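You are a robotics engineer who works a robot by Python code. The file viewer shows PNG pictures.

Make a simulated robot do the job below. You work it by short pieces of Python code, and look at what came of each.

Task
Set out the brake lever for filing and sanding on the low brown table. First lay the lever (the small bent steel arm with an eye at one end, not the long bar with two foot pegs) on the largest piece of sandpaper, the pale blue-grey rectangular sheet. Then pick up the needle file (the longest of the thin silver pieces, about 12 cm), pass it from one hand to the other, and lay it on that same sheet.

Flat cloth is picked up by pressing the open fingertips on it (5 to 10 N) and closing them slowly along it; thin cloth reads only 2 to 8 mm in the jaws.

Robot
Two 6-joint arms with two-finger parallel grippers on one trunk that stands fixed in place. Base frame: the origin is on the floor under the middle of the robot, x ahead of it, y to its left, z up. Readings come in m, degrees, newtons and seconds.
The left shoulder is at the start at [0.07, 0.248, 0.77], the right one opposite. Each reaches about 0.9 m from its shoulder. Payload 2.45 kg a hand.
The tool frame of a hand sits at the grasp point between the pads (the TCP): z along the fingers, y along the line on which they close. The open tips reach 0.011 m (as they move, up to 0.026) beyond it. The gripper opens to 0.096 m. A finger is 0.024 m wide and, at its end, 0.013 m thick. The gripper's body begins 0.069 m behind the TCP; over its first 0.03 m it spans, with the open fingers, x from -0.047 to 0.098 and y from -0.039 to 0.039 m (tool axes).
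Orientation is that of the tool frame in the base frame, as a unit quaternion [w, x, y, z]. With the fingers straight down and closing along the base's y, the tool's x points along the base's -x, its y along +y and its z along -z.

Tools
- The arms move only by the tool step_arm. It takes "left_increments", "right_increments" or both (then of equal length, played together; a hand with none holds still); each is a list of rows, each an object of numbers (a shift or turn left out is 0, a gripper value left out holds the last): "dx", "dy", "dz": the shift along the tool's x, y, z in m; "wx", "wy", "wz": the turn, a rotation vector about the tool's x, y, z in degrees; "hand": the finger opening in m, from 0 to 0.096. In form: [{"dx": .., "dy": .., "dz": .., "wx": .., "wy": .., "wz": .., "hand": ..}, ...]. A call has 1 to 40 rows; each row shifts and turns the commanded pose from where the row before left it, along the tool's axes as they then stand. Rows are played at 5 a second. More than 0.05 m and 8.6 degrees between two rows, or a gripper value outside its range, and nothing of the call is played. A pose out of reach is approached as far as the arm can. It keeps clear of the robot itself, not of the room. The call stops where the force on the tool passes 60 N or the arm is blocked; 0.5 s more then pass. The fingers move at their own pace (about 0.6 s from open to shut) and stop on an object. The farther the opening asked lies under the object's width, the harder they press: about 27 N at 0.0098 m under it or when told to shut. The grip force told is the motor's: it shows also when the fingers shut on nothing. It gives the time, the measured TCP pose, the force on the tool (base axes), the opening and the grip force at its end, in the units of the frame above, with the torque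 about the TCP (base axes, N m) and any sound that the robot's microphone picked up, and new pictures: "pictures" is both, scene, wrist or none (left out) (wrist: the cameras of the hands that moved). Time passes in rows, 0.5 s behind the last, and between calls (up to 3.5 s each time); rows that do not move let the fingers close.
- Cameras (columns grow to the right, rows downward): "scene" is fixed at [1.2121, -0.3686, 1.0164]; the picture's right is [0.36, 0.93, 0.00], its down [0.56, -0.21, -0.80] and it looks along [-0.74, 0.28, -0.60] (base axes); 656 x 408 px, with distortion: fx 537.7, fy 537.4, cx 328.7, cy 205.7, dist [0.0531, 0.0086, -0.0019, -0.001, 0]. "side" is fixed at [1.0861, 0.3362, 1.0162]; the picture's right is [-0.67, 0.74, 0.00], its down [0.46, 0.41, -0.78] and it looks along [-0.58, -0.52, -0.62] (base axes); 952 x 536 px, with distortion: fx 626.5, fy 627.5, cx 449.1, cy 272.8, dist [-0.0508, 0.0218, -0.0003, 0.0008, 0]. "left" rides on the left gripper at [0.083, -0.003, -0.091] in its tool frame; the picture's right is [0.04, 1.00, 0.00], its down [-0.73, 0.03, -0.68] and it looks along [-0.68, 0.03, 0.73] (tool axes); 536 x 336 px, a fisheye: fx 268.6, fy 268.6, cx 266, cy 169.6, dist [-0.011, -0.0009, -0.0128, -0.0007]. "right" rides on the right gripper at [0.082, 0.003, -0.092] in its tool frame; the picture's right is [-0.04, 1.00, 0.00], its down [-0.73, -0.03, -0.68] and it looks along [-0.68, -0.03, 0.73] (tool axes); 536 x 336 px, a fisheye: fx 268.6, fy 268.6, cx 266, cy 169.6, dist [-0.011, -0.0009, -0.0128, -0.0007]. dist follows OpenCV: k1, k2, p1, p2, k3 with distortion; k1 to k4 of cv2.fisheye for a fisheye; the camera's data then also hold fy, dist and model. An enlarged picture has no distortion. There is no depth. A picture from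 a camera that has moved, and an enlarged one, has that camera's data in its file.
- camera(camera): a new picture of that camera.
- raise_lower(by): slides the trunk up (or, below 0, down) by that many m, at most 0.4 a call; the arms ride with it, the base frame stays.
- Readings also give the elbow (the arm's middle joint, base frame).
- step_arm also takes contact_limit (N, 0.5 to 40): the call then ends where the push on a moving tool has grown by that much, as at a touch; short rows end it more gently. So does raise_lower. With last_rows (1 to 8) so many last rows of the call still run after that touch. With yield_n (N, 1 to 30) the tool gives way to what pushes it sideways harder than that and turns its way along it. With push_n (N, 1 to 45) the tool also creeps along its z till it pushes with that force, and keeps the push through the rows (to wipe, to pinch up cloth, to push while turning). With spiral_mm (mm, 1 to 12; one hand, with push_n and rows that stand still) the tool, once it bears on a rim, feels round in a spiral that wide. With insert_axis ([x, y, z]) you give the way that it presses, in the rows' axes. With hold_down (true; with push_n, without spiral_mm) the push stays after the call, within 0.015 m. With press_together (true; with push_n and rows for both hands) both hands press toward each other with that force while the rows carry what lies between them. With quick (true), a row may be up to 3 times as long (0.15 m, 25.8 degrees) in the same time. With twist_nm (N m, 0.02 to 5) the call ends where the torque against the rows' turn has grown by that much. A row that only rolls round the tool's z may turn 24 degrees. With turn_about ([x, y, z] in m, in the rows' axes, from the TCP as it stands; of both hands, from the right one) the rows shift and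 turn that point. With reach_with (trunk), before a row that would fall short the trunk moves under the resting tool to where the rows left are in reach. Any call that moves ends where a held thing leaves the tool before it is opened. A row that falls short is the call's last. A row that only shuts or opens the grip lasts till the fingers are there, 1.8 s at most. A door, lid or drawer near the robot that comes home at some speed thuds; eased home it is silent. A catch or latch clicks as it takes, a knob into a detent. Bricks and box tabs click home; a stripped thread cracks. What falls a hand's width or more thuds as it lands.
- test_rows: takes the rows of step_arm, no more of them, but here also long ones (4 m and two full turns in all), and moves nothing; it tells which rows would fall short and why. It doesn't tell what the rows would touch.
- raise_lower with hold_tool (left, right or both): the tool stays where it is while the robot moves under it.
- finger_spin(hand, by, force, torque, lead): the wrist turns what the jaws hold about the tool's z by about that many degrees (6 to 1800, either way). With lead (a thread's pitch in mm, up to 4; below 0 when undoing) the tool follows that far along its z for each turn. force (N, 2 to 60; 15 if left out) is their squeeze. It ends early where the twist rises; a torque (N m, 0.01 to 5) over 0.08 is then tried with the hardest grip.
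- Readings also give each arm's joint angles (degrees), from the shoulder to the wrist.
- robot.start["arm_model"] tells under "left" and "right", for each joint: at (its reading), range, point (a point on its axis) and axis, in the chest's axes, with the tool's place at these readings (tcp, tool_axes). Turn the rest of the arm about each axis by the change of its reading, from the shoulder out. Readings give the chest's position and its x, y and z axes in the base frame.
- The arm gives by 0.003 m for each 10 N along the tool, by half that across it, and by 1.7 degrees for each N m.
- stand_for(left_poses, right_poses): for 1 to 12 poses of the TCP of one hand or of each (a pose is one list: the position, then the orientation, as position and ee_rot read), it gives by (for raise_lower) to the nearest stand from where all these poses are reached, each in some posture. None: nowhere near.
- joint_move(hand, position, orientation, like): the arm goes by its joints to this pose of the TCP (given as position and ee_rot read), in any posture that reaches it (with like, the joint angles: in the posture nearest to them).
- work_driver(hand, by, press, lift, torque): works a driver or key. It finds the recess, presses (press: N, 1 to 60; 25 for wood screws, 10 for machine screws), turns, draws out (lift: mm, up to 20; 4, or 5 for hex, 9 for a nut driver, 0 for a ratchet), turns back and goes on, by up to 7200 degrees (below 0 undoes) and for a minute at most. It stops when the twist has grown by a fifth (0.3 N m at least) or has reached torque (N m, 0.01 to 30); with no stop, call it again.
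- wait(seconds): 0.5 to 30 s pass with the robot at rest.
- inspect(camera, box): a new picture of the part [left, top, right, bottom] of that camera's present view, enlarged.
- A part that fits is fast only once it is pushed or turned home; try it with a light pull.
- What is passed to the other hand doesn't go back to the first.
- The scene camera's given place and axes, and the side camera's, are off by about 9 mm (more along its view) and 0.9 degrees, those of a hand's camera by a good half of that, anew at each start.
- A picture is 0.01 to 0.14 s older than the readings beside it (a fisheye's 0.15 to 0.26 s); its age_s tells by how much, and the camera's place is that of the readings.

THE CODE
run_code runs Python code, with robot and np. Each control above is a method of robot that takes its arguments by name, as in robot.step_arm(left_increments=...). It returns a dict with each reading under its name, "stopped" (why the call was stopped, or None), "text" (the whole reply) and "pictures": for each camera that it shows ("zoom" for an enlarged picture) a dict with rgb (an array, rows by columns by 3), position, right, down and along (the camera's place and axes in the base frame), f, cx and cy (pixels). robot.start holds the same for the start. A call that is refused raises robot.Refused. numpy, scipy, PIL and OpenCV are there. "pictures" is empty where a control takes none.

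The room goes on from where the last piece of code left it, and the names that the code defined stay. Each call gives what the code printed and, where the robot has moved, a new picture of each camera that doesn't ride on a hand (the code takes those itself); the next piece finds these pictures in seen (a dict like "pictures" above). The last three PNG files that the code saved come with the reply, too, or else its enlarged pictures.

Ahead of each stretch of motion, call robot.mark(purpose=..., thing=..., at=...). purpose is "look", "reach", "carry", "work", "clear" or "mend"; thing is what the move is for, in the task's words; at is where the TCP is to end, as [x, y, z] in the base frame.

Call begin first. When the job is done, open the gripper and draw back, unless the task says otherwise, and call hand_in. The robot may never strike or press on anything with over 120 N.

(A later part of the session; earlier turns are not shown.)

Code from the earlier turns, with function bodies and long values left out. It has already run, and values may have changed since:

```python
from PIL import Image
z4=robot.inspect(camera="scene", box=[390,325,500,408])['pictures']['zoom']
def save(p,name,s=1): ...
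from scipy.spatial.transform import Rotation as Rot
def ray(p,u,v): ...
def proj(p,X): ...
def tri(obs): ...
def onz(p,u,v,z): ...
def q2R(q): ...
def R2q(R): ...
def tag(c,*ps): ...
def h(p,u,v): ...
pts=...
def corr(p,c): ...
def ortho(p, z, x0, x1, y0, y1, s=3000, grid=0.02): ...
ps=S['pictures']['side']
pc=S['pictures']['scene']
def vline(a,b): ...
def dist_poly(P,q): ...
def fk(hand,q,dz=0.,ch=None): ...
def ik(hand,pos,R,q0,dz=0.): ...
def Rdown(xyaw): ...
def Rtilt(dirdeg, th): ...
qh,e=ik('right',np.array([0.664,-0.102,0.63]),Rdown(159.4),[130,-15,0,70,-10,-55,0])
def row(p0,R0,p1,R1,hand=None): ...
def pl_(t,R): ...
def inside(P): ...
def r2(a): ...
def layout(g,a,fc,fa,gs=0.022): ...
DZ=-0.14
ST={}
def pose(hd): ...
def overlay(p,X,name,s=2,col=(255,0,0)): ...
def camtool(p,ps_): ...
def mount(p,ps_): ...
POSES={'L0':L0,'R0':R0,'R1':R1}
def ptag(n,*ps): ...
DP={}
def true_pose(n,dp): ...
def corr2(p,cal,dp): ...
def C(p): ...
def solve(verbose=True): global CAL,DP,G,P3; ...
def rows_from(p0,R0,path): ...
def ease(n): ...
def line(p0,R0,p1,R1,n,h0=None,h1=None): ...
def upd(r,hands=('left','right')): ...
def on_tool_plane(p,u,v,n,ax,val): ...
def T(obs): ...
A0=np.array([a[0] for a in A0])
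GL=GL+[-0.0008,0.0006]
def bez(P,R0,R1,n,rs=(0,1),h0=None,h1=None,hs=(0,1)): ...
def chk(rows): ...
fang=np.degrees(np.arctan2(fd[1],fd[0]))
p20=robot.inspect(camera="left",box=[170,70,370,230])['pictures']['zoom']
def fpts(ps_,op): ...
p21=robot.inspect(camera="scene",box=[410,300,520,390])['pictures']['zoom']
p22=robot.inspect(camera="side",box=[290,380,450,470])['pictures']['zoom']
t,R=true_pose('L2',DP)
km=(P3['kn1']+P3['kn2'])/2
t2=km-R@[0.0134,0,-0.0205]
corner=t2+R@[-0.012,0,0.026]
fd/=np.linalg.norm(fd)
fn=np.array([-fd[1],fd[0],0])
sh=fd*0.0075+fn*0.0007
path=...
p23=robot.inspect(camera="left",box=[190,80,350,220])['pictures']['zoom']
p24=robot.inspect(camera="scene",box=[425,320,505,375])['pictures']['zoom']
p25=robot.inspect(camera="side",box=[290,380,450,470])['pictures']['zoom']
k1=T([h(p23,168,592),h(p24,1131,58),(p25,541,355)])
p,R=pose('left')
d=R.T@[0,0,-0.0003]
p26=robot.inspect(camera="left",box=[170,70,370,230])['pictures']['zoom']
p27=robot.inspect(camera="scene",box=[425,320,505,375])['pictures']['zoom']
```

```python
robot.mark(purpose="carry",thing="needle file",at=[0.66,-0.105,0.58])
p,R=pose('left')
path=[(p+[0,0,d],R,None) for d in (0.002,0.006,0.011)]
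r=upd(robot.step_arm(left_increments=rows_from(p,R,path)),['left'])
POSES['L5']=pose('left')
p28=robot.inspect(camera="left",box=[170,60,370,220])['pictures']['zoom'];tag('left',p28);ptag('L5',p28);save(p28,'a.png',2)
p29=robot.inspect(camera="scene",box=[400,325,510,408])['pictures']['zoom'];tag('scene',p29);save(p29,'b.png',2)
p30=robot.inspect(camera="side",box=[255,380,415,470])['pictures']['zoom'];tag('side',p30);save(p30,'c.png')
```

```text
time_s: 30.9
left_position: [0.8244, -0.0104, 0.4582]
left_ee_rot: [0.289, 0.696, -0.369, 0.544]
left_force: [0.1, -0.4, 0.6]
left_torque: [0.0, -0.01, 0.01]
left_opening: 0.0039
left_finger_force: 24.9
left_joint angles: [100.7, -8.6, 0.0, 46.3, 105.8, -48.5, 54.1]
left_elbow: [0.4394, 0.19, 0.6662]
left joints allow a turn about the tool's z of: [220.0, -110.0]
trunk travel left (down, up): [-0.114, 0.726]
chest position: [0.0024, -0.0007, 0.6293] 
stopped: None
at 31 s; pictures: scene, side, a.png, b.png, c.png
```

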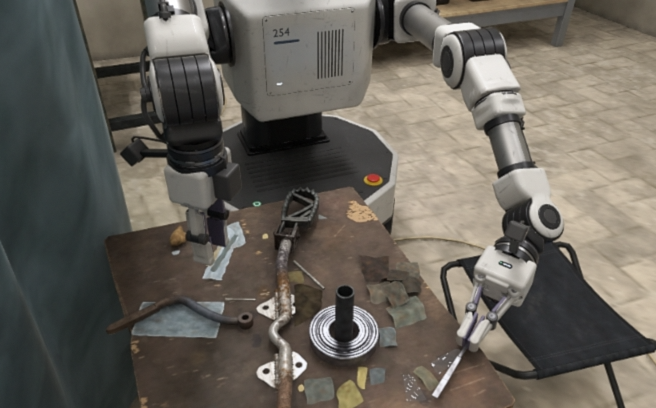

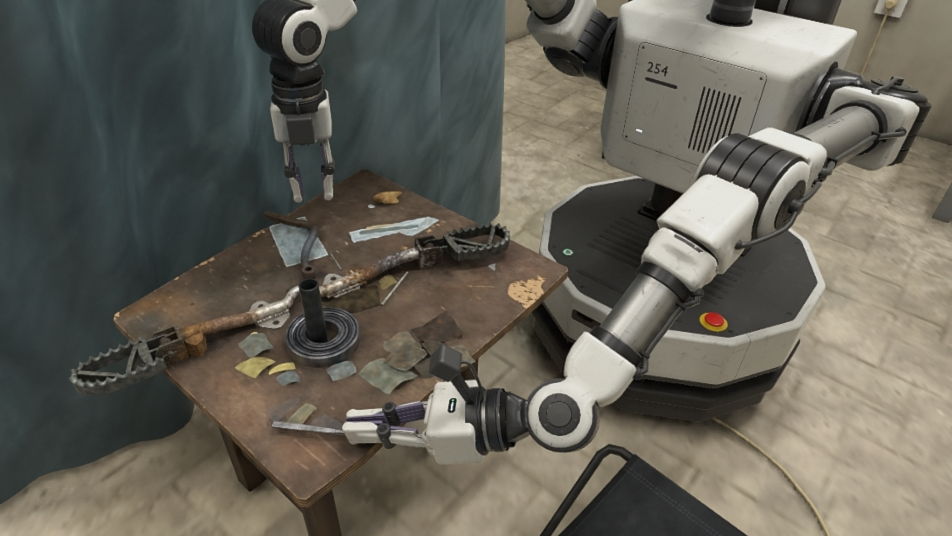

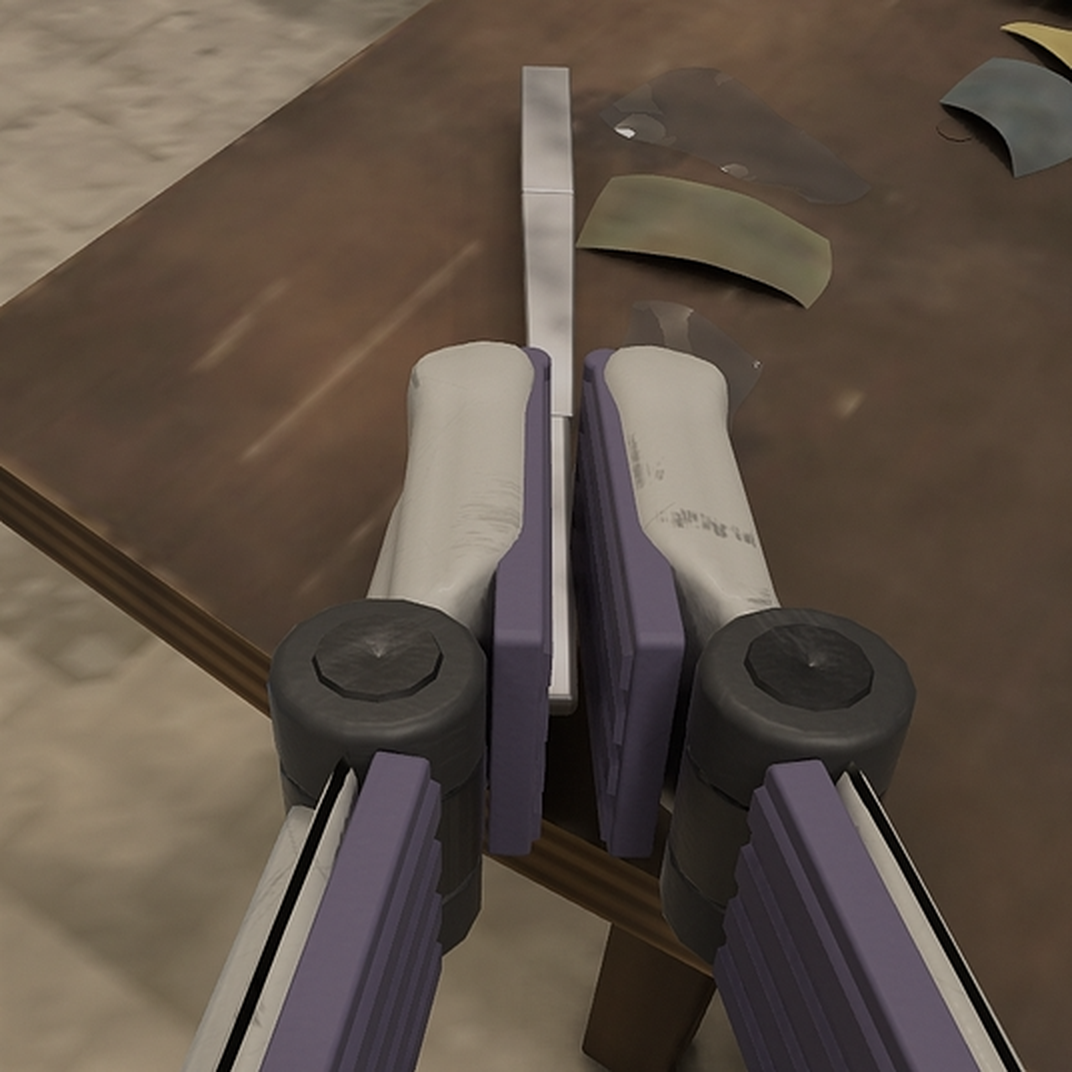

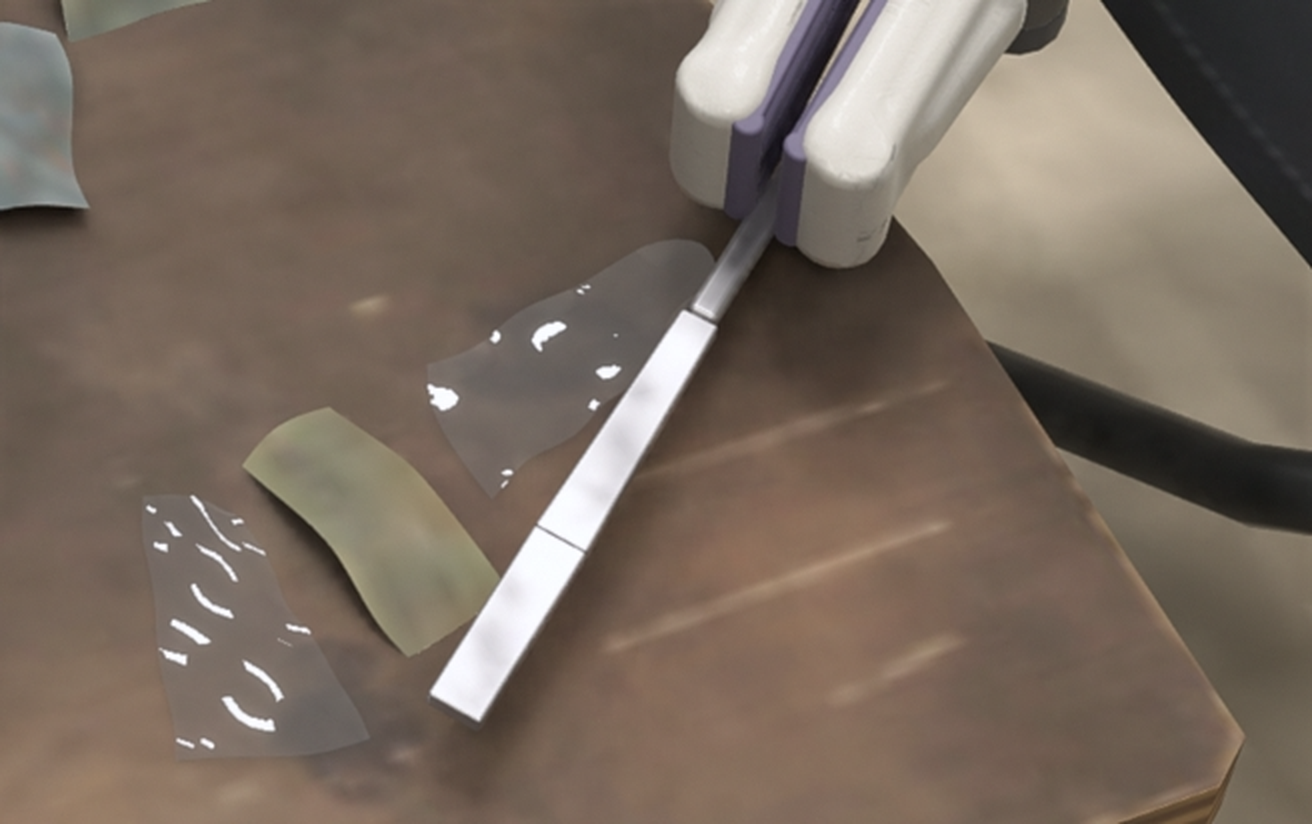

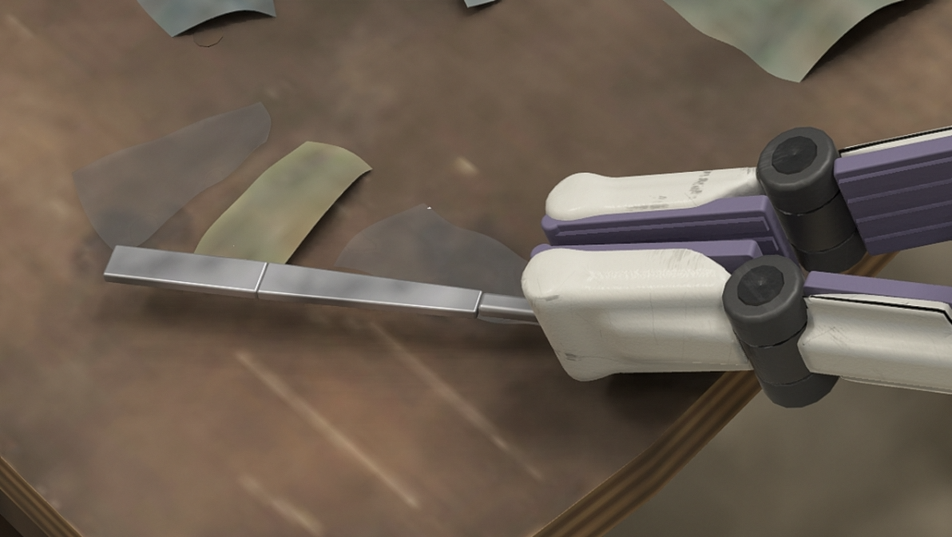

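```python
fw=T([h(p28,546,67),h(p29,456,708),(p30,110,261)]);fm=T([h(p29,702,314),(p30,479,299)]);fm2=T([h(p28,548,192),h(p29,562,538),(p30,262,277)]);print(fw,fm,fm2)
a0=onz(C(z4),302,254,.43)-onz(C(z4),256,195,.43);a1=onz(C(p29),493/2,498/2,.43)-onz(C(p29),428/2,366/2,.43)
print('scrap turn',np.degrees(np.arctan2(a1[1],a1[0])-np.arctan2(a0[1],a0[0])))
p,R=pose('left')
FWl=R.T@(fw[0]-[0,0,.0013]-p);FDl=R.T@(fw[0]-fm[0]);FDl/=np.linalg.norm(FDl);print(FWl,FDl)
HD=-85
RLh=Rot.from_euler('z',HD-fang,degrees=True).as_matrix()@R;tLh=np.array([0.665,-0.10,0.578])
Wh=tLh+RLh@FWl;dh=RLh@FDl;print(Wh,dh)
TILT=15
def Rr(dirdeg): return Rdown(dirdeg)@Rot.from_euler('y',TILT,degrees=True).as_matrix()
RRh=Rr(HD)
GS=0.036  # grip centre from the wide end
ZG=0.0205 # file axis at this tool z
tRh=Wh-dh*GS-RRh@[0,0,ZG];print(tRh)
preR=tRh-RRh[:,2]*0.035
pathL=bez([p,p+[0,0,0.09],[0.78,-0.035,0.585],tLh],R,RLh,15,rs=(0.15,1))
pr_,Rr_=pose('right')
pathR=bez([pr_,pr_+[0.005,0.03,0.05],preR+[0,-0.04,0.005],preR],Rr_,RRh,15,h0=0.028,h1=0.028)
pathR=[(a,b,None) for a,b,_ in pathR]
rowsL=rows_from(p,R,pathL);rowsR=rows_from(pr_,Rr_,pathR);chk(rowsL);chk(rowsR)
for (a,b,_),(c_,d_,_) in zip(pathL,pathR):
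    W=a+b@FWl;print(W,np.linalg.norm(W[:2]-P3['tube'][:2]).round(3),c_+d_@[0,0,.026])
print(robot.test_rows(left_increments=rowsL+[{'dx':0.}]*2,right_increments=rowsR+[dict(dz=0.02),dict(dz=0.017)])['text'])
print(ik('left',tLh,RLh,ST['left_joint angles'],DZ),ik('right',tRh,RRh,ST['right_joint angles'],DZ))
for pt in ([.098,0,-.069],[.11,0,-.091],[.083,0,-.075],[.012,0,.026],[.03,0,-.069]): print(RRh.T@(tLh+RLh@pt-tRh))
```

```text
(array([ 0.8875, -0.1029,  0.4412]), [0.0006, 0.0001, 0.0005]) (array([ 0.8472, -0.0432,  0.4417]), [0.0, 0.0]) (array([ 0.8708, -0.0782,  0.4415]), [0.0005, 0.0001, 0.0004])
scrap turn -12.21391333247892
[ 0.0093 -0.0004  0.1131] [0.2348 0.001  0.972 ]
[ 0.675  -0.2115  0.5597] [ 0.0848 -0.9964 -0.0065]
[ 0.6715 -0.1703  0.5798]
15 rows; max 0.0225 3.03
15 rows; max 0.0154 4.16
[ 0.8874 -0.1029  0.448 ] 0.141 [ 0.6409 -0.313   0.5376]
[ 0.8867 -0.1033  0.4598] 0.14 [ 0.6418 -0.3084  0.544 ]
[ 0.8848 -0.1044  0.4748] 0.138 [ 0.6432 -0.3016  0.5513]
[ 0.8775 -0.1088  0.492 ] 0.129 [ 0.6453 -0.2928  0.5589]
[ 0.8656 -0.1156  0.5098] 0.116 [ 0.6479 -0.2821  0.566 ]
[ 0.849  -0.1248  0.5264] 0.097 [ 0.651  -0.2699  0.5724]
[ 0.8282 -0.1359  0.5396] 0.073 [ 0.6544 -0.2567  0.5777]
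[ 0.8049 -0.1482  0.5489] 0.047 [ 0.6578 -0.2429  0.582 ]
[ 0.7808 -0.1606  0.5549] 0.02 [ 0.6612 -0.229   0.5852]
[ 0.7571 -0.1725  0.5583] 0.008 [ 0.6642 -0.2154  0.5875]
[ 0.7348 -0.1834  0.56  ] 0.032 [ 0.6669 -0.2026  0.5888]
[ 0.7147 -0.1931  0.5605] 0.054 [ 0.6689 -0.191   0.5894]
[ 0.6976 -0.2011  0.5605] 0.073 [ 0.6703 -0.1811  0.5894]
[ 0.6841 -0.2073  0.5601] 0.088 [ 0.6711 -0.1733  0.589 ]
[ 0.675  -0.2115  0.5597] 0.098 [ 0.6713 -0.168   0.5885]
every row is in reach
(array([122.8717, -17.0941,   0.    ,  70.7735,  97.9474, -72.0589,
        53.648 ]), np.float64(2.542951313308387e-08)) (array([131.3459, -13.3908,   0.    ,  58.8837,  -6.4236, -73.1098,
       -83.0248]), np.float64(1.6935950686496712e-12))
[-0.0816  0.0002 -0.1357]
[-0.0951  0.0002 -0.1569]
[-0.0941  0.0002 -0.1255]
[-0.0401  0.0004 -0.0145]
[-0.1145  0.0002 -0.0762]
at 31 s; pictures: scene, side
```

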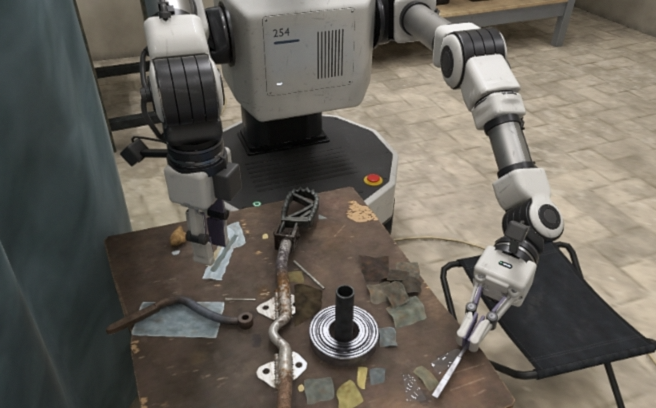

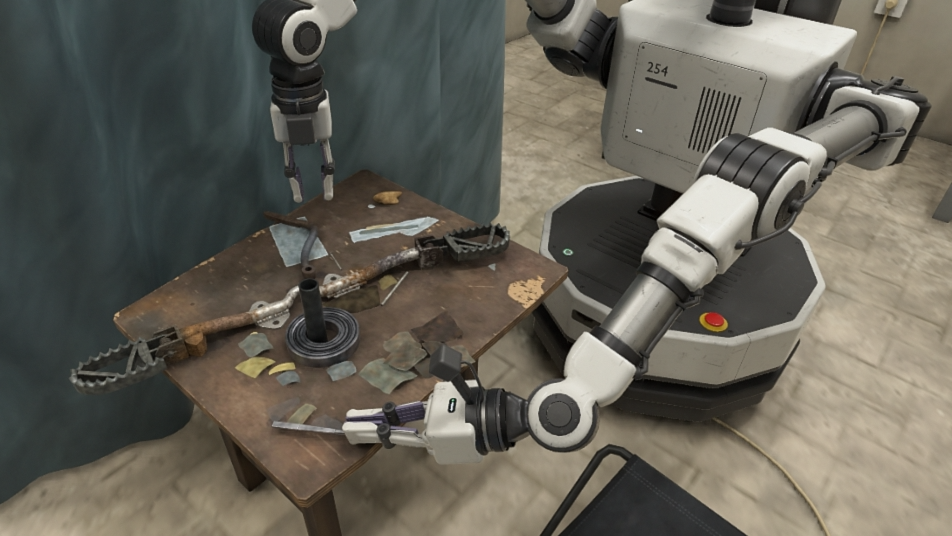

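```python
robot.mark(purpose="carry",thing="needle file",at=[float(v) for v in tLh])
r=upd(robot.step_arm(left_increments=rowsL,right_increments=rowsR))
POSES['L6']=pose('left');POSES['R6']=pose('right')
t,R=POSES['L6'];FPn=np.array([t+R@(FWl-FDl*s)+[0,0,.0013] for s in (0,0.03,0.0715)])
p31=robot.inspect(camera="right",box=[170,20,370,200])['pictures']['zoom'];tag('right',p31);ptag('R6',p31);overlay(p31,FPn,'a.png')
def box_at(p,X,w,hh):
    u,v=proj(C(p),X)[0];H,W=p['rgb'].shape[:2];return [int(max(0,u-w)),int(max(0,v-hh)),int(min(W,u+w)),int(min(H,v+hh))]
p32=robot.inspect(camera="scene",box=box_at(pc,FPn[1]+[0,0.02,0.02],65,40))['pictures']['zoom'];tag('scene',p32);overlay(p32,np.vstack([FPn,fpts(POSES['R6'],ST['right_opening'])]),'b.png')
p33=robot.inspect(camera="side",box=box_at(ps,FPn[1]+[0,0.02,0.02],80,45))['pictures']['zoom'];tag('side',p33);overlay(p33,np.vstack([FPn,fpts(POSES['R6'],ST['right_opening'])]),'c.png',1)
```

```text
time_s: 35.0
left_position: [0.6639, -0.0973, 0.5774]
left_ee_rot: [0.416, 0.582, -0.532, 0.453]
left_force: [-0.4, 0.1, -1.2]
left_torque: [0.0, 0.01, 0.02]
left_opening: 0.0039
left_finger_force: 25.2
left_joint angles: [123.8, -17.1, 0.0, 72.3, 98.2, -72.2, 52.9]
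left_elbow: [0.3866, 0.1361, 0.8032]
right_position: [0.6702, -0.1607, 0.6135]
right_ee_rot: [0.09, 0.729, -0.672, 0.095]
right_force: [-0.5, 0.1, 0.0]
right_torque: [-0.01, -0.02, 0.01]
right_opening: 0.0277
right_finger_force: 0.0
right_joint angles: [133.1, -14.1, 0.0, 55.2, -5.5, -78.4, -83.3]
right_elbow: [0.359, -0.155, 0.8557]
left joints allow a turn about the tool's z of: [220.0, -120.0]
right joints allow a turn about the tool's z of: [250.0, -80.0]
trunk travel left (down, up): [-0.114, 0.726]
chest position: [0.0022, -0.0004, 0.6293] 
stopped: None
at 35 s; pictures: scene, side, a.png, b.png, c.png
```

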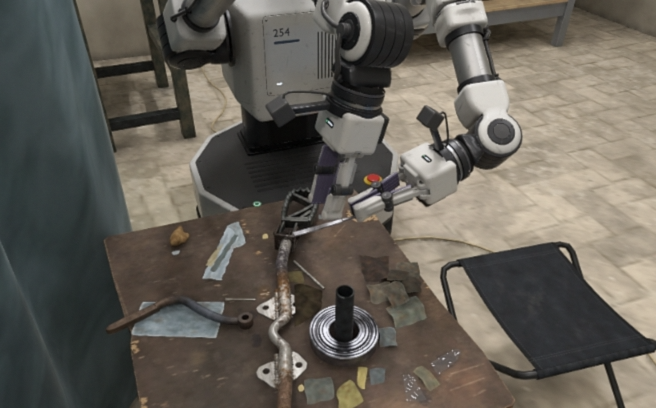

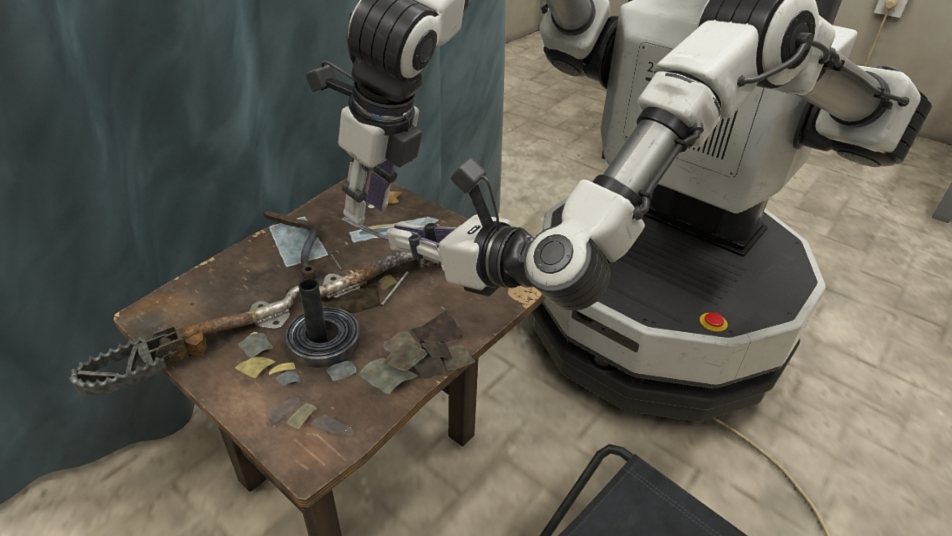

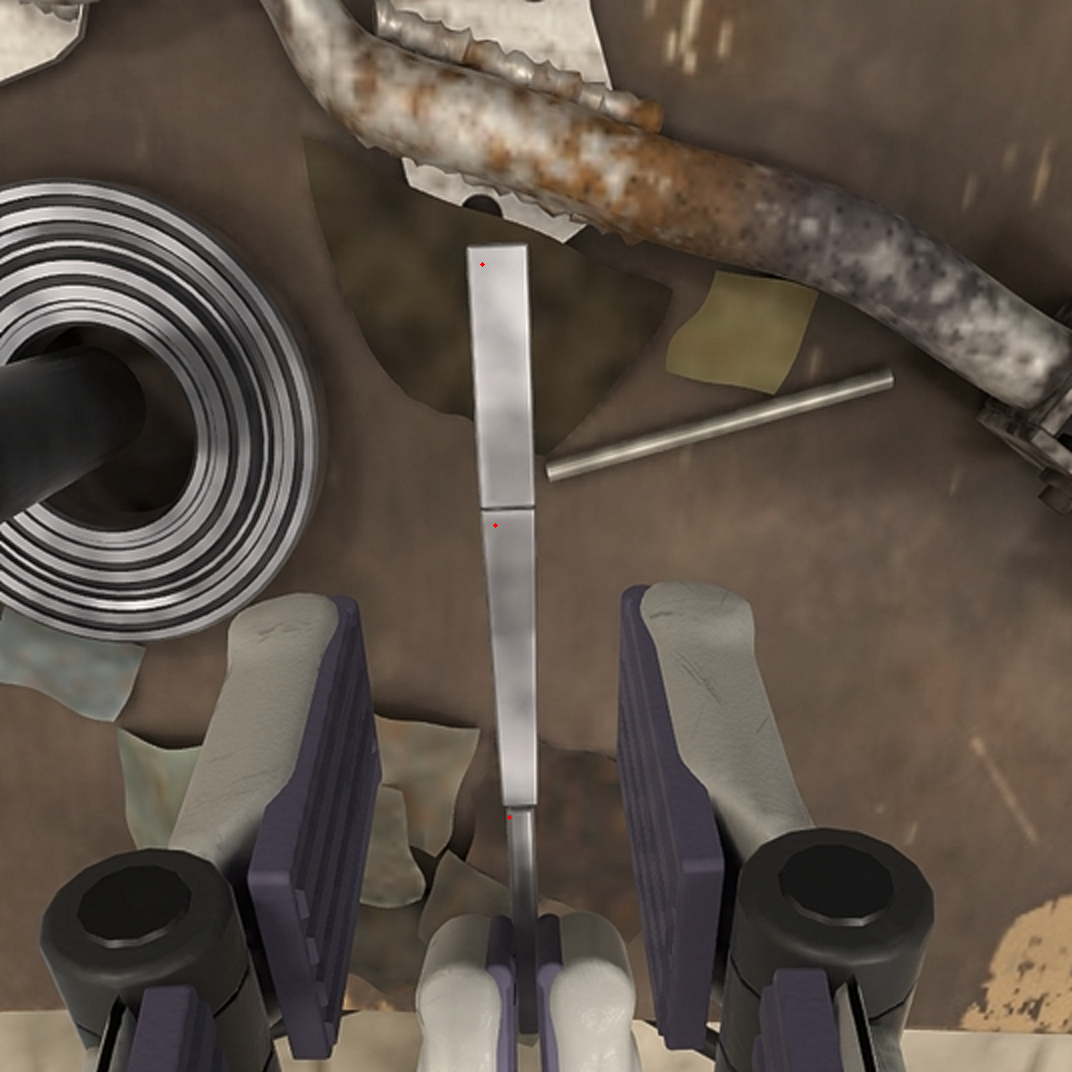

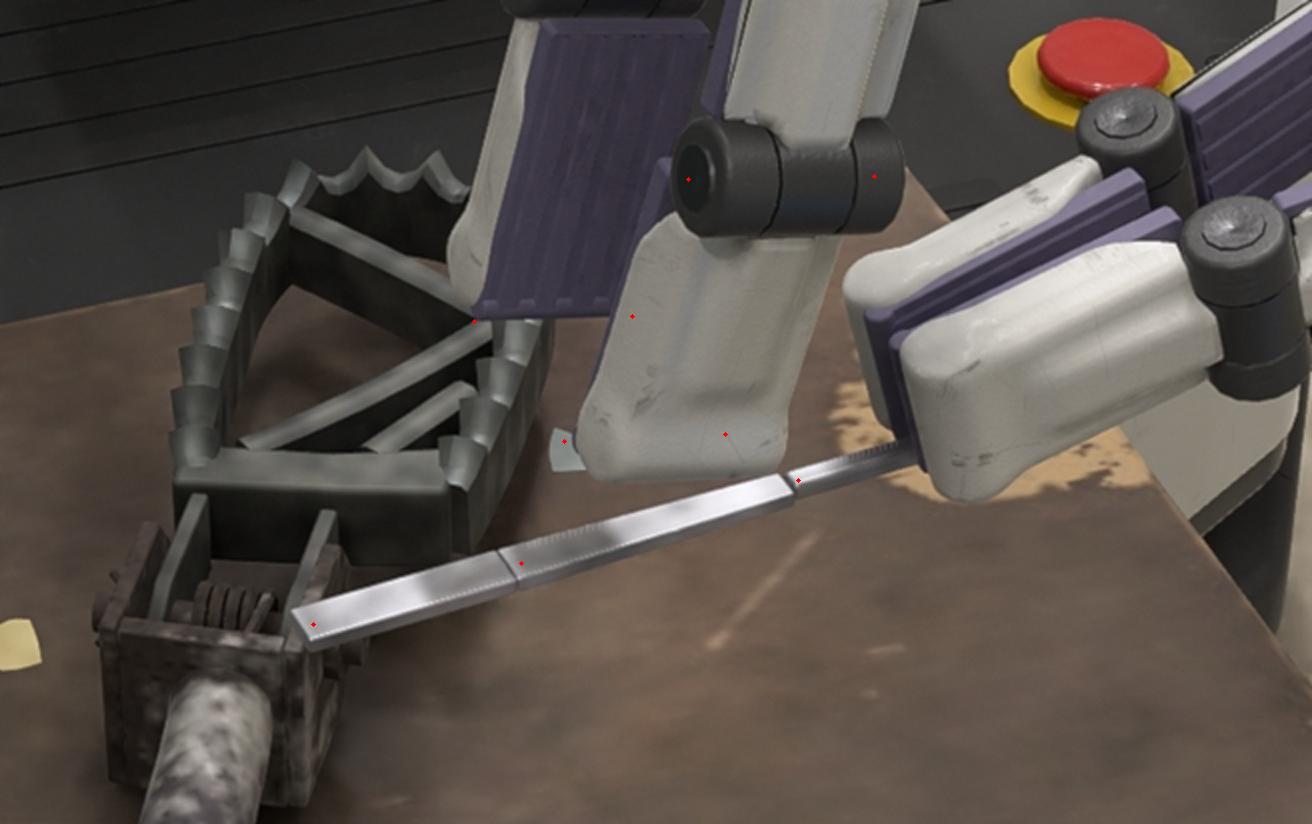

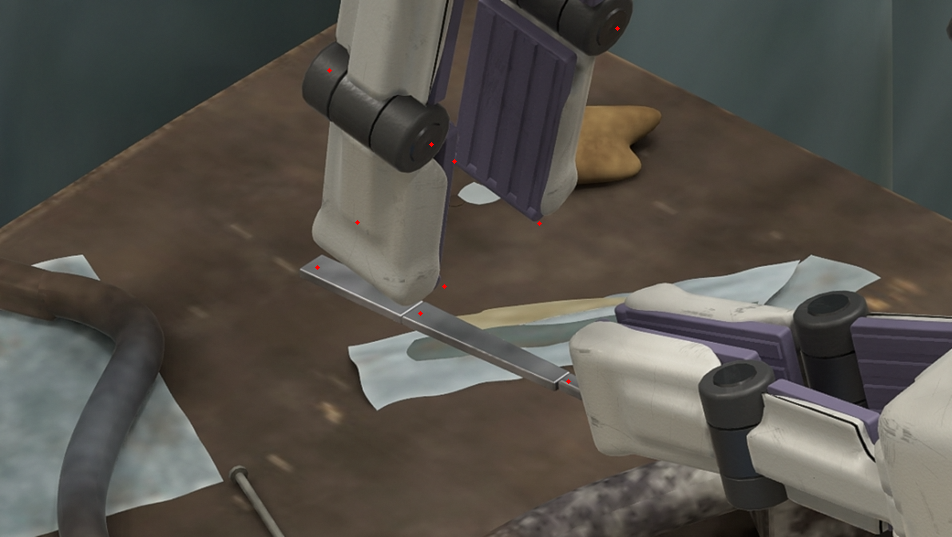

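```python
fw=T([h(p31,497,246),h(p32,301,624),(p33,312,262)]);fm2=T([h(p31,508,508),h(p32,508,564),(p33,413,309)]);fm=T([h(p31,520,805),h(p32,786,484),(p33,563,377)]);print(fw,fm2,fm)
t,R=pose('right')
for f in (fw,fm2,fm): print(R.T@(f[0]-t))
print('knuckle',R.T@(T([h(p31,134,902),h(p32,692,178)])[0]-t), on_tool_plane(p33,429,140,'R6',0,-.0134), on_tool_plane(p33,614,25,'R6',0,-.0134))
print('knuckles hand cam',on_tool_plane(*h(p31,134,902),'R6',0,.0134),on_tool_plane(*h(p31,836,882),'R6',0,.0134))
# actual lever pose
p34=robot.inspect(camera="scene", box=[100,260,290,380])['pictures']['zoom'];tag('scene',p34)
p35=robot.inspect(camera="side", box=[230,190,390,290])['pictures']['zoom'];tag('side',p35)
e1=T([(p35,469,423),h(p34,992,395)])[0];t1=T([(p35,226,129),h(p34,53,474)])[0];print(e1,t1)
v0=A0[0]-A0[1];v1=e1-t1;ap=np.degrees(np.arctan2(v1[1],v1[0])-np.arctan2(v0[1],v0[0]));gp=e1[:2]-r2(ap)@(A0[0][:2]-GL);print(gp,ap)
im=layout(gp,ap,np.array([0.6635,-0.3815]),-113.5,gs=0.023)
Image.fromarray(np.hstack([im,ortho(C(p35),0.4355,0.56,0.76,-0.5,-0.25,2400,0.05)])).save('a.png')
for TILT in (0,8,10,12,15):
    Rp=Rr(-113.5);g=np.array([0.6635,-0.3815,0.434])+Rdown(-113.5)[:,0]*0.023
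    for up in (0,0.05):
        q,e=ik('right',g-Rp@[0,0,.023]+[0,0,up],Rp,qh,DZ);print(TILT,up,q.round(0),fk('right',q,DZ)[2][3])
```

```text
(array([ 0.6731, -0.2106,  0.56  ]), [0.0007, 0.0005, 0.0006]) (array([ 0.6706, -0.1809,  0.5602]), [0.0008, 0.0006, 0.0007]) (array([ 0.667 , -0.1393,  0.5603]), [0.0006, 0.0005, 0.0005])
[0.0344 0.001  0.0646]
[0.0057 0.001  0.0568]
[-0.0347  0.0013  0.0458]
knuckle [ 0.013  -0.0271 -0.0207] [-0.0134 -0.0278 -0.022 ] [-0.0134  0.0259 -0.022 ]
knuckles hand cam [ 0.0134 -0.0268 -0.0211] [ 0.0134  0.0268 -0.0212]
[ 0.688  -0.2893  0.4439] [ 0.6399 -0.4688  0.4375]
[ 0.6356 -0.3509] 54.51606028652986
frac 0.64 com [0.0275] bb [0.019] file in 0.0018 [0.0115] gap 0.0046 finger 0.006 tip [ 0.6389 -0.4673] eye [ 0.688  -0.2894]
0 0 [125.  17.   0.  68. -12. -57. -74.] [ 0.3812 -0.3592  0.8095]
0 0.05 [129.  17.   0.  66. -12. -62. -74.] [ 0.3681 -0.3574  0.8313]
8 0 [123.  14.   0.  66. -18. -60. -68.] [ 0.3913 -0.3365  0.8042]
8 0.05 [127.  13.   0.  64. -18. -65. -69.] [ 0.3787 -0.3352  0.8262]
10 0 [123.  13.   0.  65. -19. -61. -67.] [ 0.3939 -0.3309  0.8022]
10 0.05 [127.  13.   0.  64. -19. -66. -68.] [ 0.3814 -0.3297  0.8243]
12 0 [122.  12.   0.  65. -21. -62. -66.] [ 0.3964 -0.3254  0.8   ]
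12 0.05 [126.  12.   0.  63. -20. -67. -67.] [ 0.3841 -0.3243  0.8222]
15 0 [122.  11.   0.  64. -23. -63. -64.] [ 0.4003 -0.3174  0.7961]
15 0.05 [126.  11.   0.  62. -22. -69. -66.] [ 0.3881 -0.3164  0.8186]
at 35 s; pictures: a.png
```

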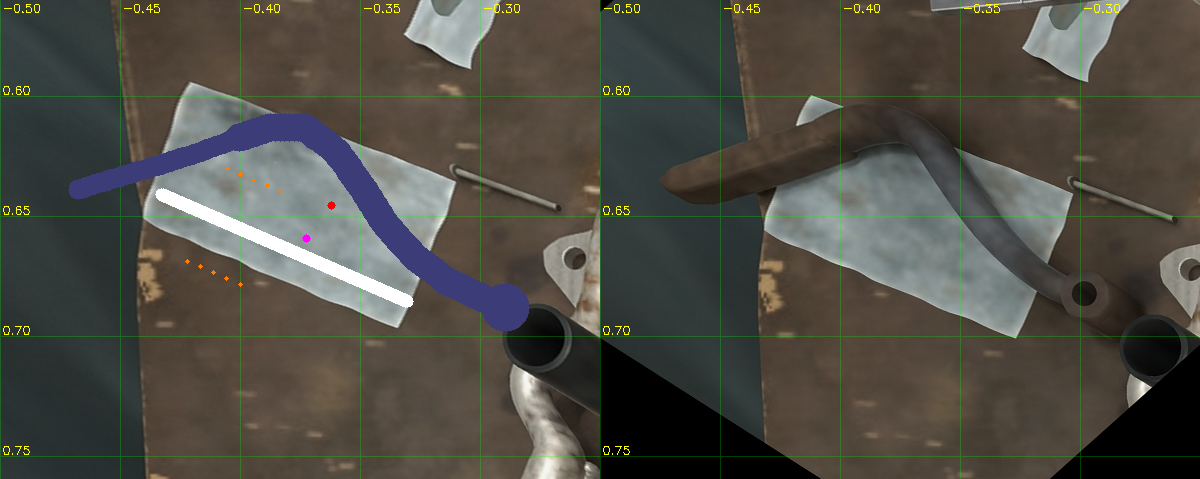

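```python
TILT=9;GS=0.035;ZG=0.0222
t,R=pose('right')
dh=fw[0]-fm[0];dh/=np.linalg.norm(dh);HD2=np.degrees(np.arctan2(dh[1],dh[0]));print(dh,HD2)
RRh=Rr(HD2);tRh=fw[0]-[0,0,.0014]-dh*GS-RRh@[0,0,ZG];print(tRh)
robot.mark(purpose="reach",thing="needle file",at=[float(v) for v in tRh])
path=line(t,R,tRh,RRh,5,0.0277,0.020)
path=[(a,b,0.020) for a,b,_ in path]
r=upd(robot.step_arm(right_increments=rows_from(t,R,path)))
POSES['R7']=pose('right')
p36=robot.inspect(camera="right",box=[170,40,370,220])['pictures']['zoom'];tag('right',p36);ptag('R7',p36);save(p36,'a.png',2)
p37=robot.inspect(camera="scene",box=box_at(pc,FPn[1]+[0,0.02,0.02],65,40))['pictures']['zoom'];tag('scene',p37);save(p37,'b.png',2)
p38=robot.inspect(camera="side",box=box_at(ps,FPn[1]+[0,0.02,0.02],80,45))['pictures']['zoom'];tag('side',p38);save(p38,'c.png')
t,R=pose('right')
for f in (fw,fm2,fm): print(R.T@(f[0]-t))
```

```text
[ 0.0853 -0.9964 -0.0036] -85.1077992116009
[ 0.6698 -0.1723  0.5807]
time_s: 36.5
left_position: [0.6639, -0.0973, 0.5774]
left_ee_rot: [0.416, 0.583, -0.532, 0.452]
left_force: [0.8, 0.6, 0.6]
left_torque: [0.01, -0.02, -0.03]
left_opening: 0.0039
left_finger_force: 24.4
left_joint angles: [123.8, -17.1, 0.0, 72.4, 98.2, -72.2, 52.9]
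left_elbow: [0.3866, 0.1361, 0.8032]
right_position: [0.6705, -0.1717, 0.5807]
right_ee_rot: [0.051, 0.736, -0.673, 0.06]
right_force: [0.1, 0.2, 0.7]
right_torque: [0.02, 0.02, -0.02]
right_opening: 0.0194
right_finger_force: 0.1
right_joint angles: [133.1, -11.3, 0.0, 61.5, -1.4, -71.1, -86.4]
right_elbow: [0.3599, -0.1748, 0.8614]
right joints allow a turn about the tool's z of: [250.0, -80.0]
trunk travel left (down, up): [-0.114, 0.726]
chest position: [0.0022, -0.0004, 0.6293] 
stopped: None
[0.0353 0.001  0.0266]
[0.0059 0.0008 0.0217]
[-0.0354  0.0007  0.0151]
at 37 s; pictures: scene, side, a.png, b.png, c.png
```

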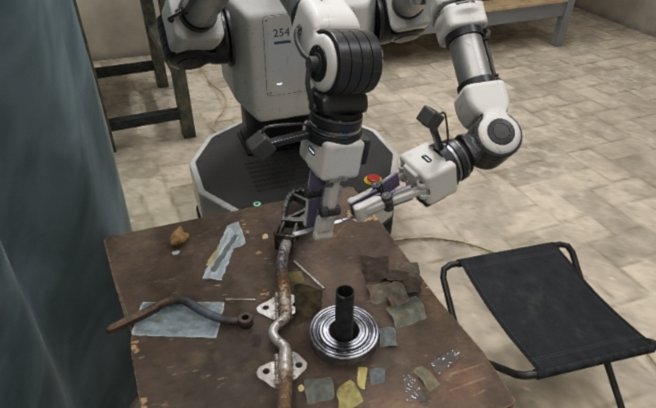

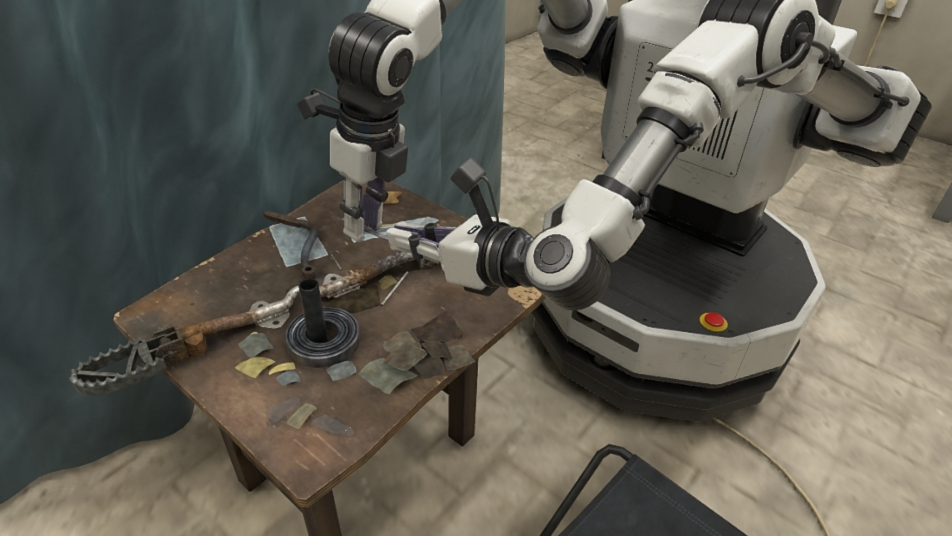

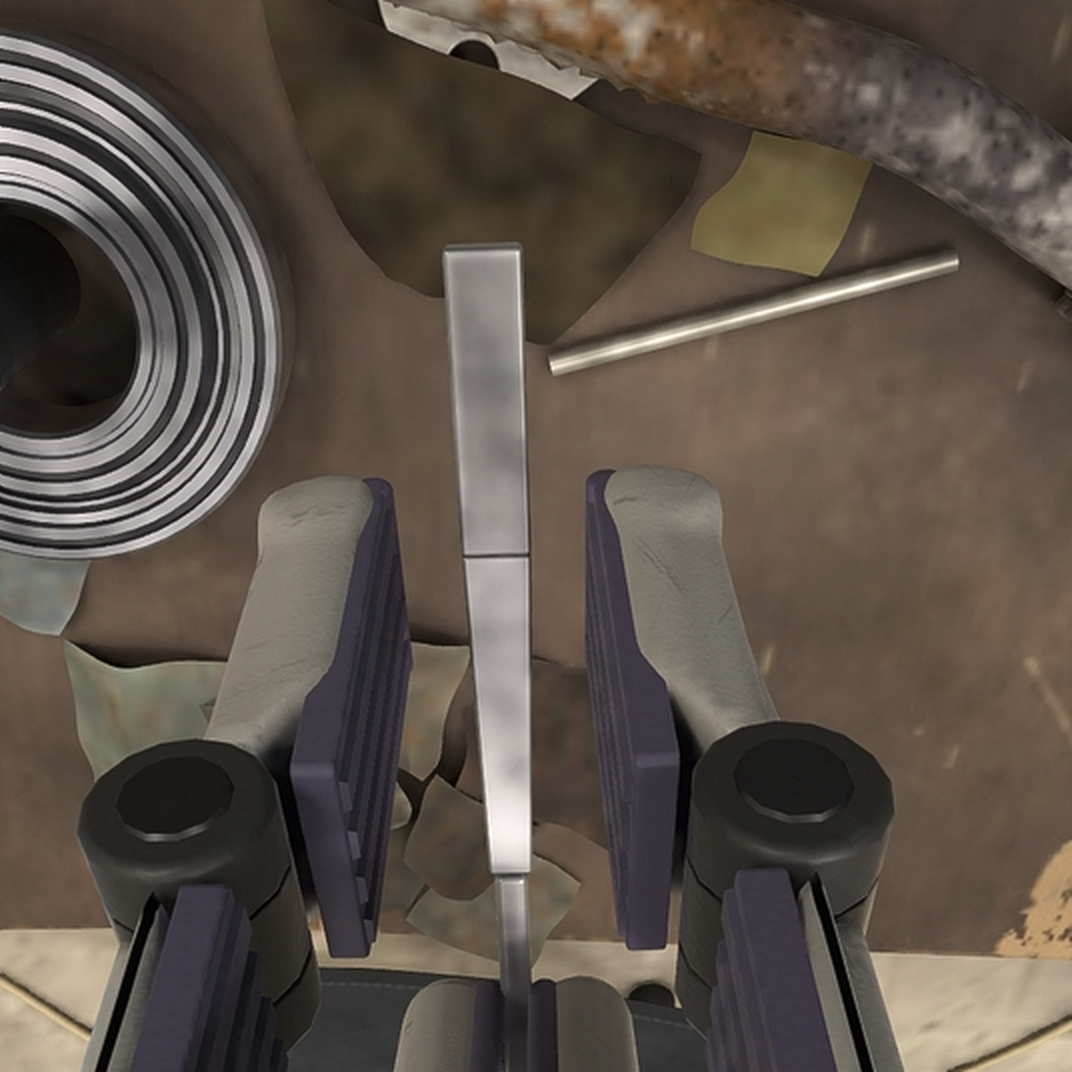

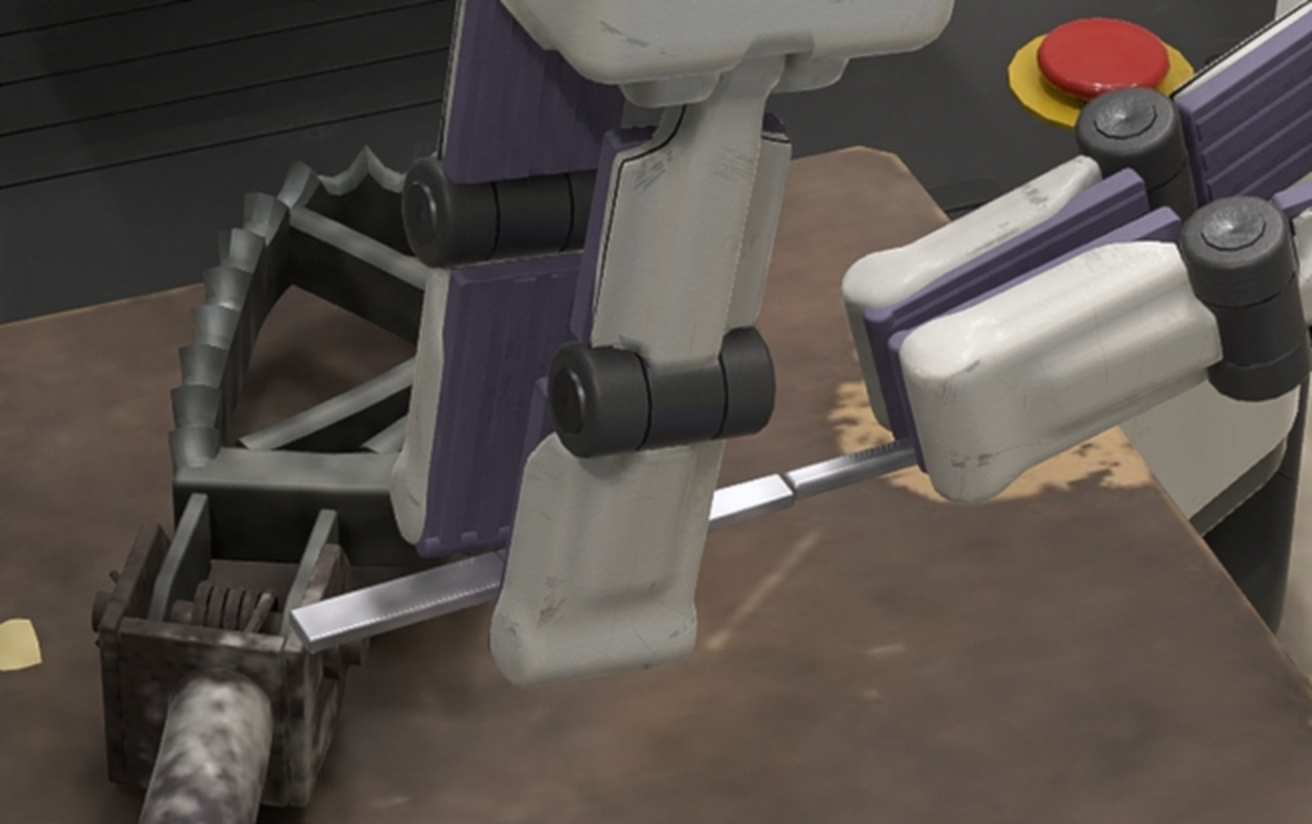

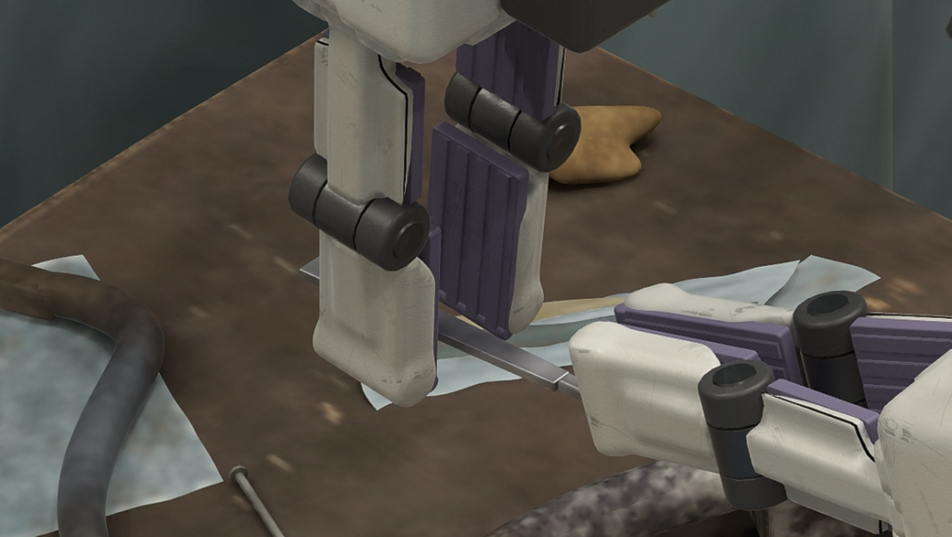

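```python
cn=T([h(p36,592,472),h(p37,424,556)]);fw2=T([h(p36,483,249),h(p37,301,624),(p38,312,262)])
print(cn,fw2,R.T@(cn[0]-t),R.T@(fw2[0]-t))
depth=fw2[0][2]-cn[0][2];print('upper pad corner below file top by',depth)
if 0.0015<depth<0.005:
    r=upd(robot.step_arm(right_increments=[dict(hand=0.013),dict(hand=0.0)]))
    POSES['R8']=pose('right')
    p39=robot.inspect(camera="right",box=[170,40,370,220])['pictures']['zoom'];tag('right',p39);ptag('R8',p39);save(p39,'a.png',2)
    p40=robot.inspect(camera="left",box=[200,50,340,170])['pictures']['zoom'];save(p40,'b.png',2)
    p41=robot.inspect(camera="side",box=box_at(ps,FPn[1]+[0,0.02,0.02],80,45))['pictures']['zoom'];tag('side',p41);save(p41,'c.png')
```

```text
(array([ 0.6616, -0.1888,  0.5571]), [0.0004, 0.0004]) (array([ 0.6738, -0.2102,  0.5605]), [0.0005, 0.0002, 0.0003]) [0.0123 0.0105 0.0258] [0.035  0.0003 0.026 ]
upper pad corner below file top by 0.003425052706920728
time_s: 37.5
left_position: [0.6638, -0.0972, 0.5773]
left_ee_rot: [0.416, 0.583, -0.532, 0.452]
left_force: [-1.2, 0.8, -1.0]
left_mean force: [-0.1, 0.19, 0.11]
left_torque: [0.03, 0.02, -0.02]
left_opening: 0.0039
left_finger_force: 25.2
left_joint angles: [123.8, -17.1, 0.0, 72.4, 98.2, -72.2, 52.9]
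left_elbow: [0.3866, 0.1361, 0.8032]
right_position: [0.6704, -0.1714, 0.5809]
right_ee_rot: [0.051, 0.736, -0.673, 0.059]
right_force: [-0.2, -0.3, 0.0]
right_mean force: [0.05, -0.09, -0.18]
right_torque: [-0.07, 0.01, 0.02]
right_opening: 0.007
right_finger_force: 26.8
right_joint angles: [133.1, -11.3, 0.0, 61.4, -1.4, -71.2, -86.4]
right_elbow: [0.3599, -0.1748, 0.8614]
right joints allow a turn about the tool's z of: [250.0, -80.0]
trunk travel left (down, up): [-0.114, 0.726]
chest position: [0.0022, -0.0004, 0.6293] 
stopped: None
at 38 s; pictures: scene, side, a.png, b.png, c.png
```

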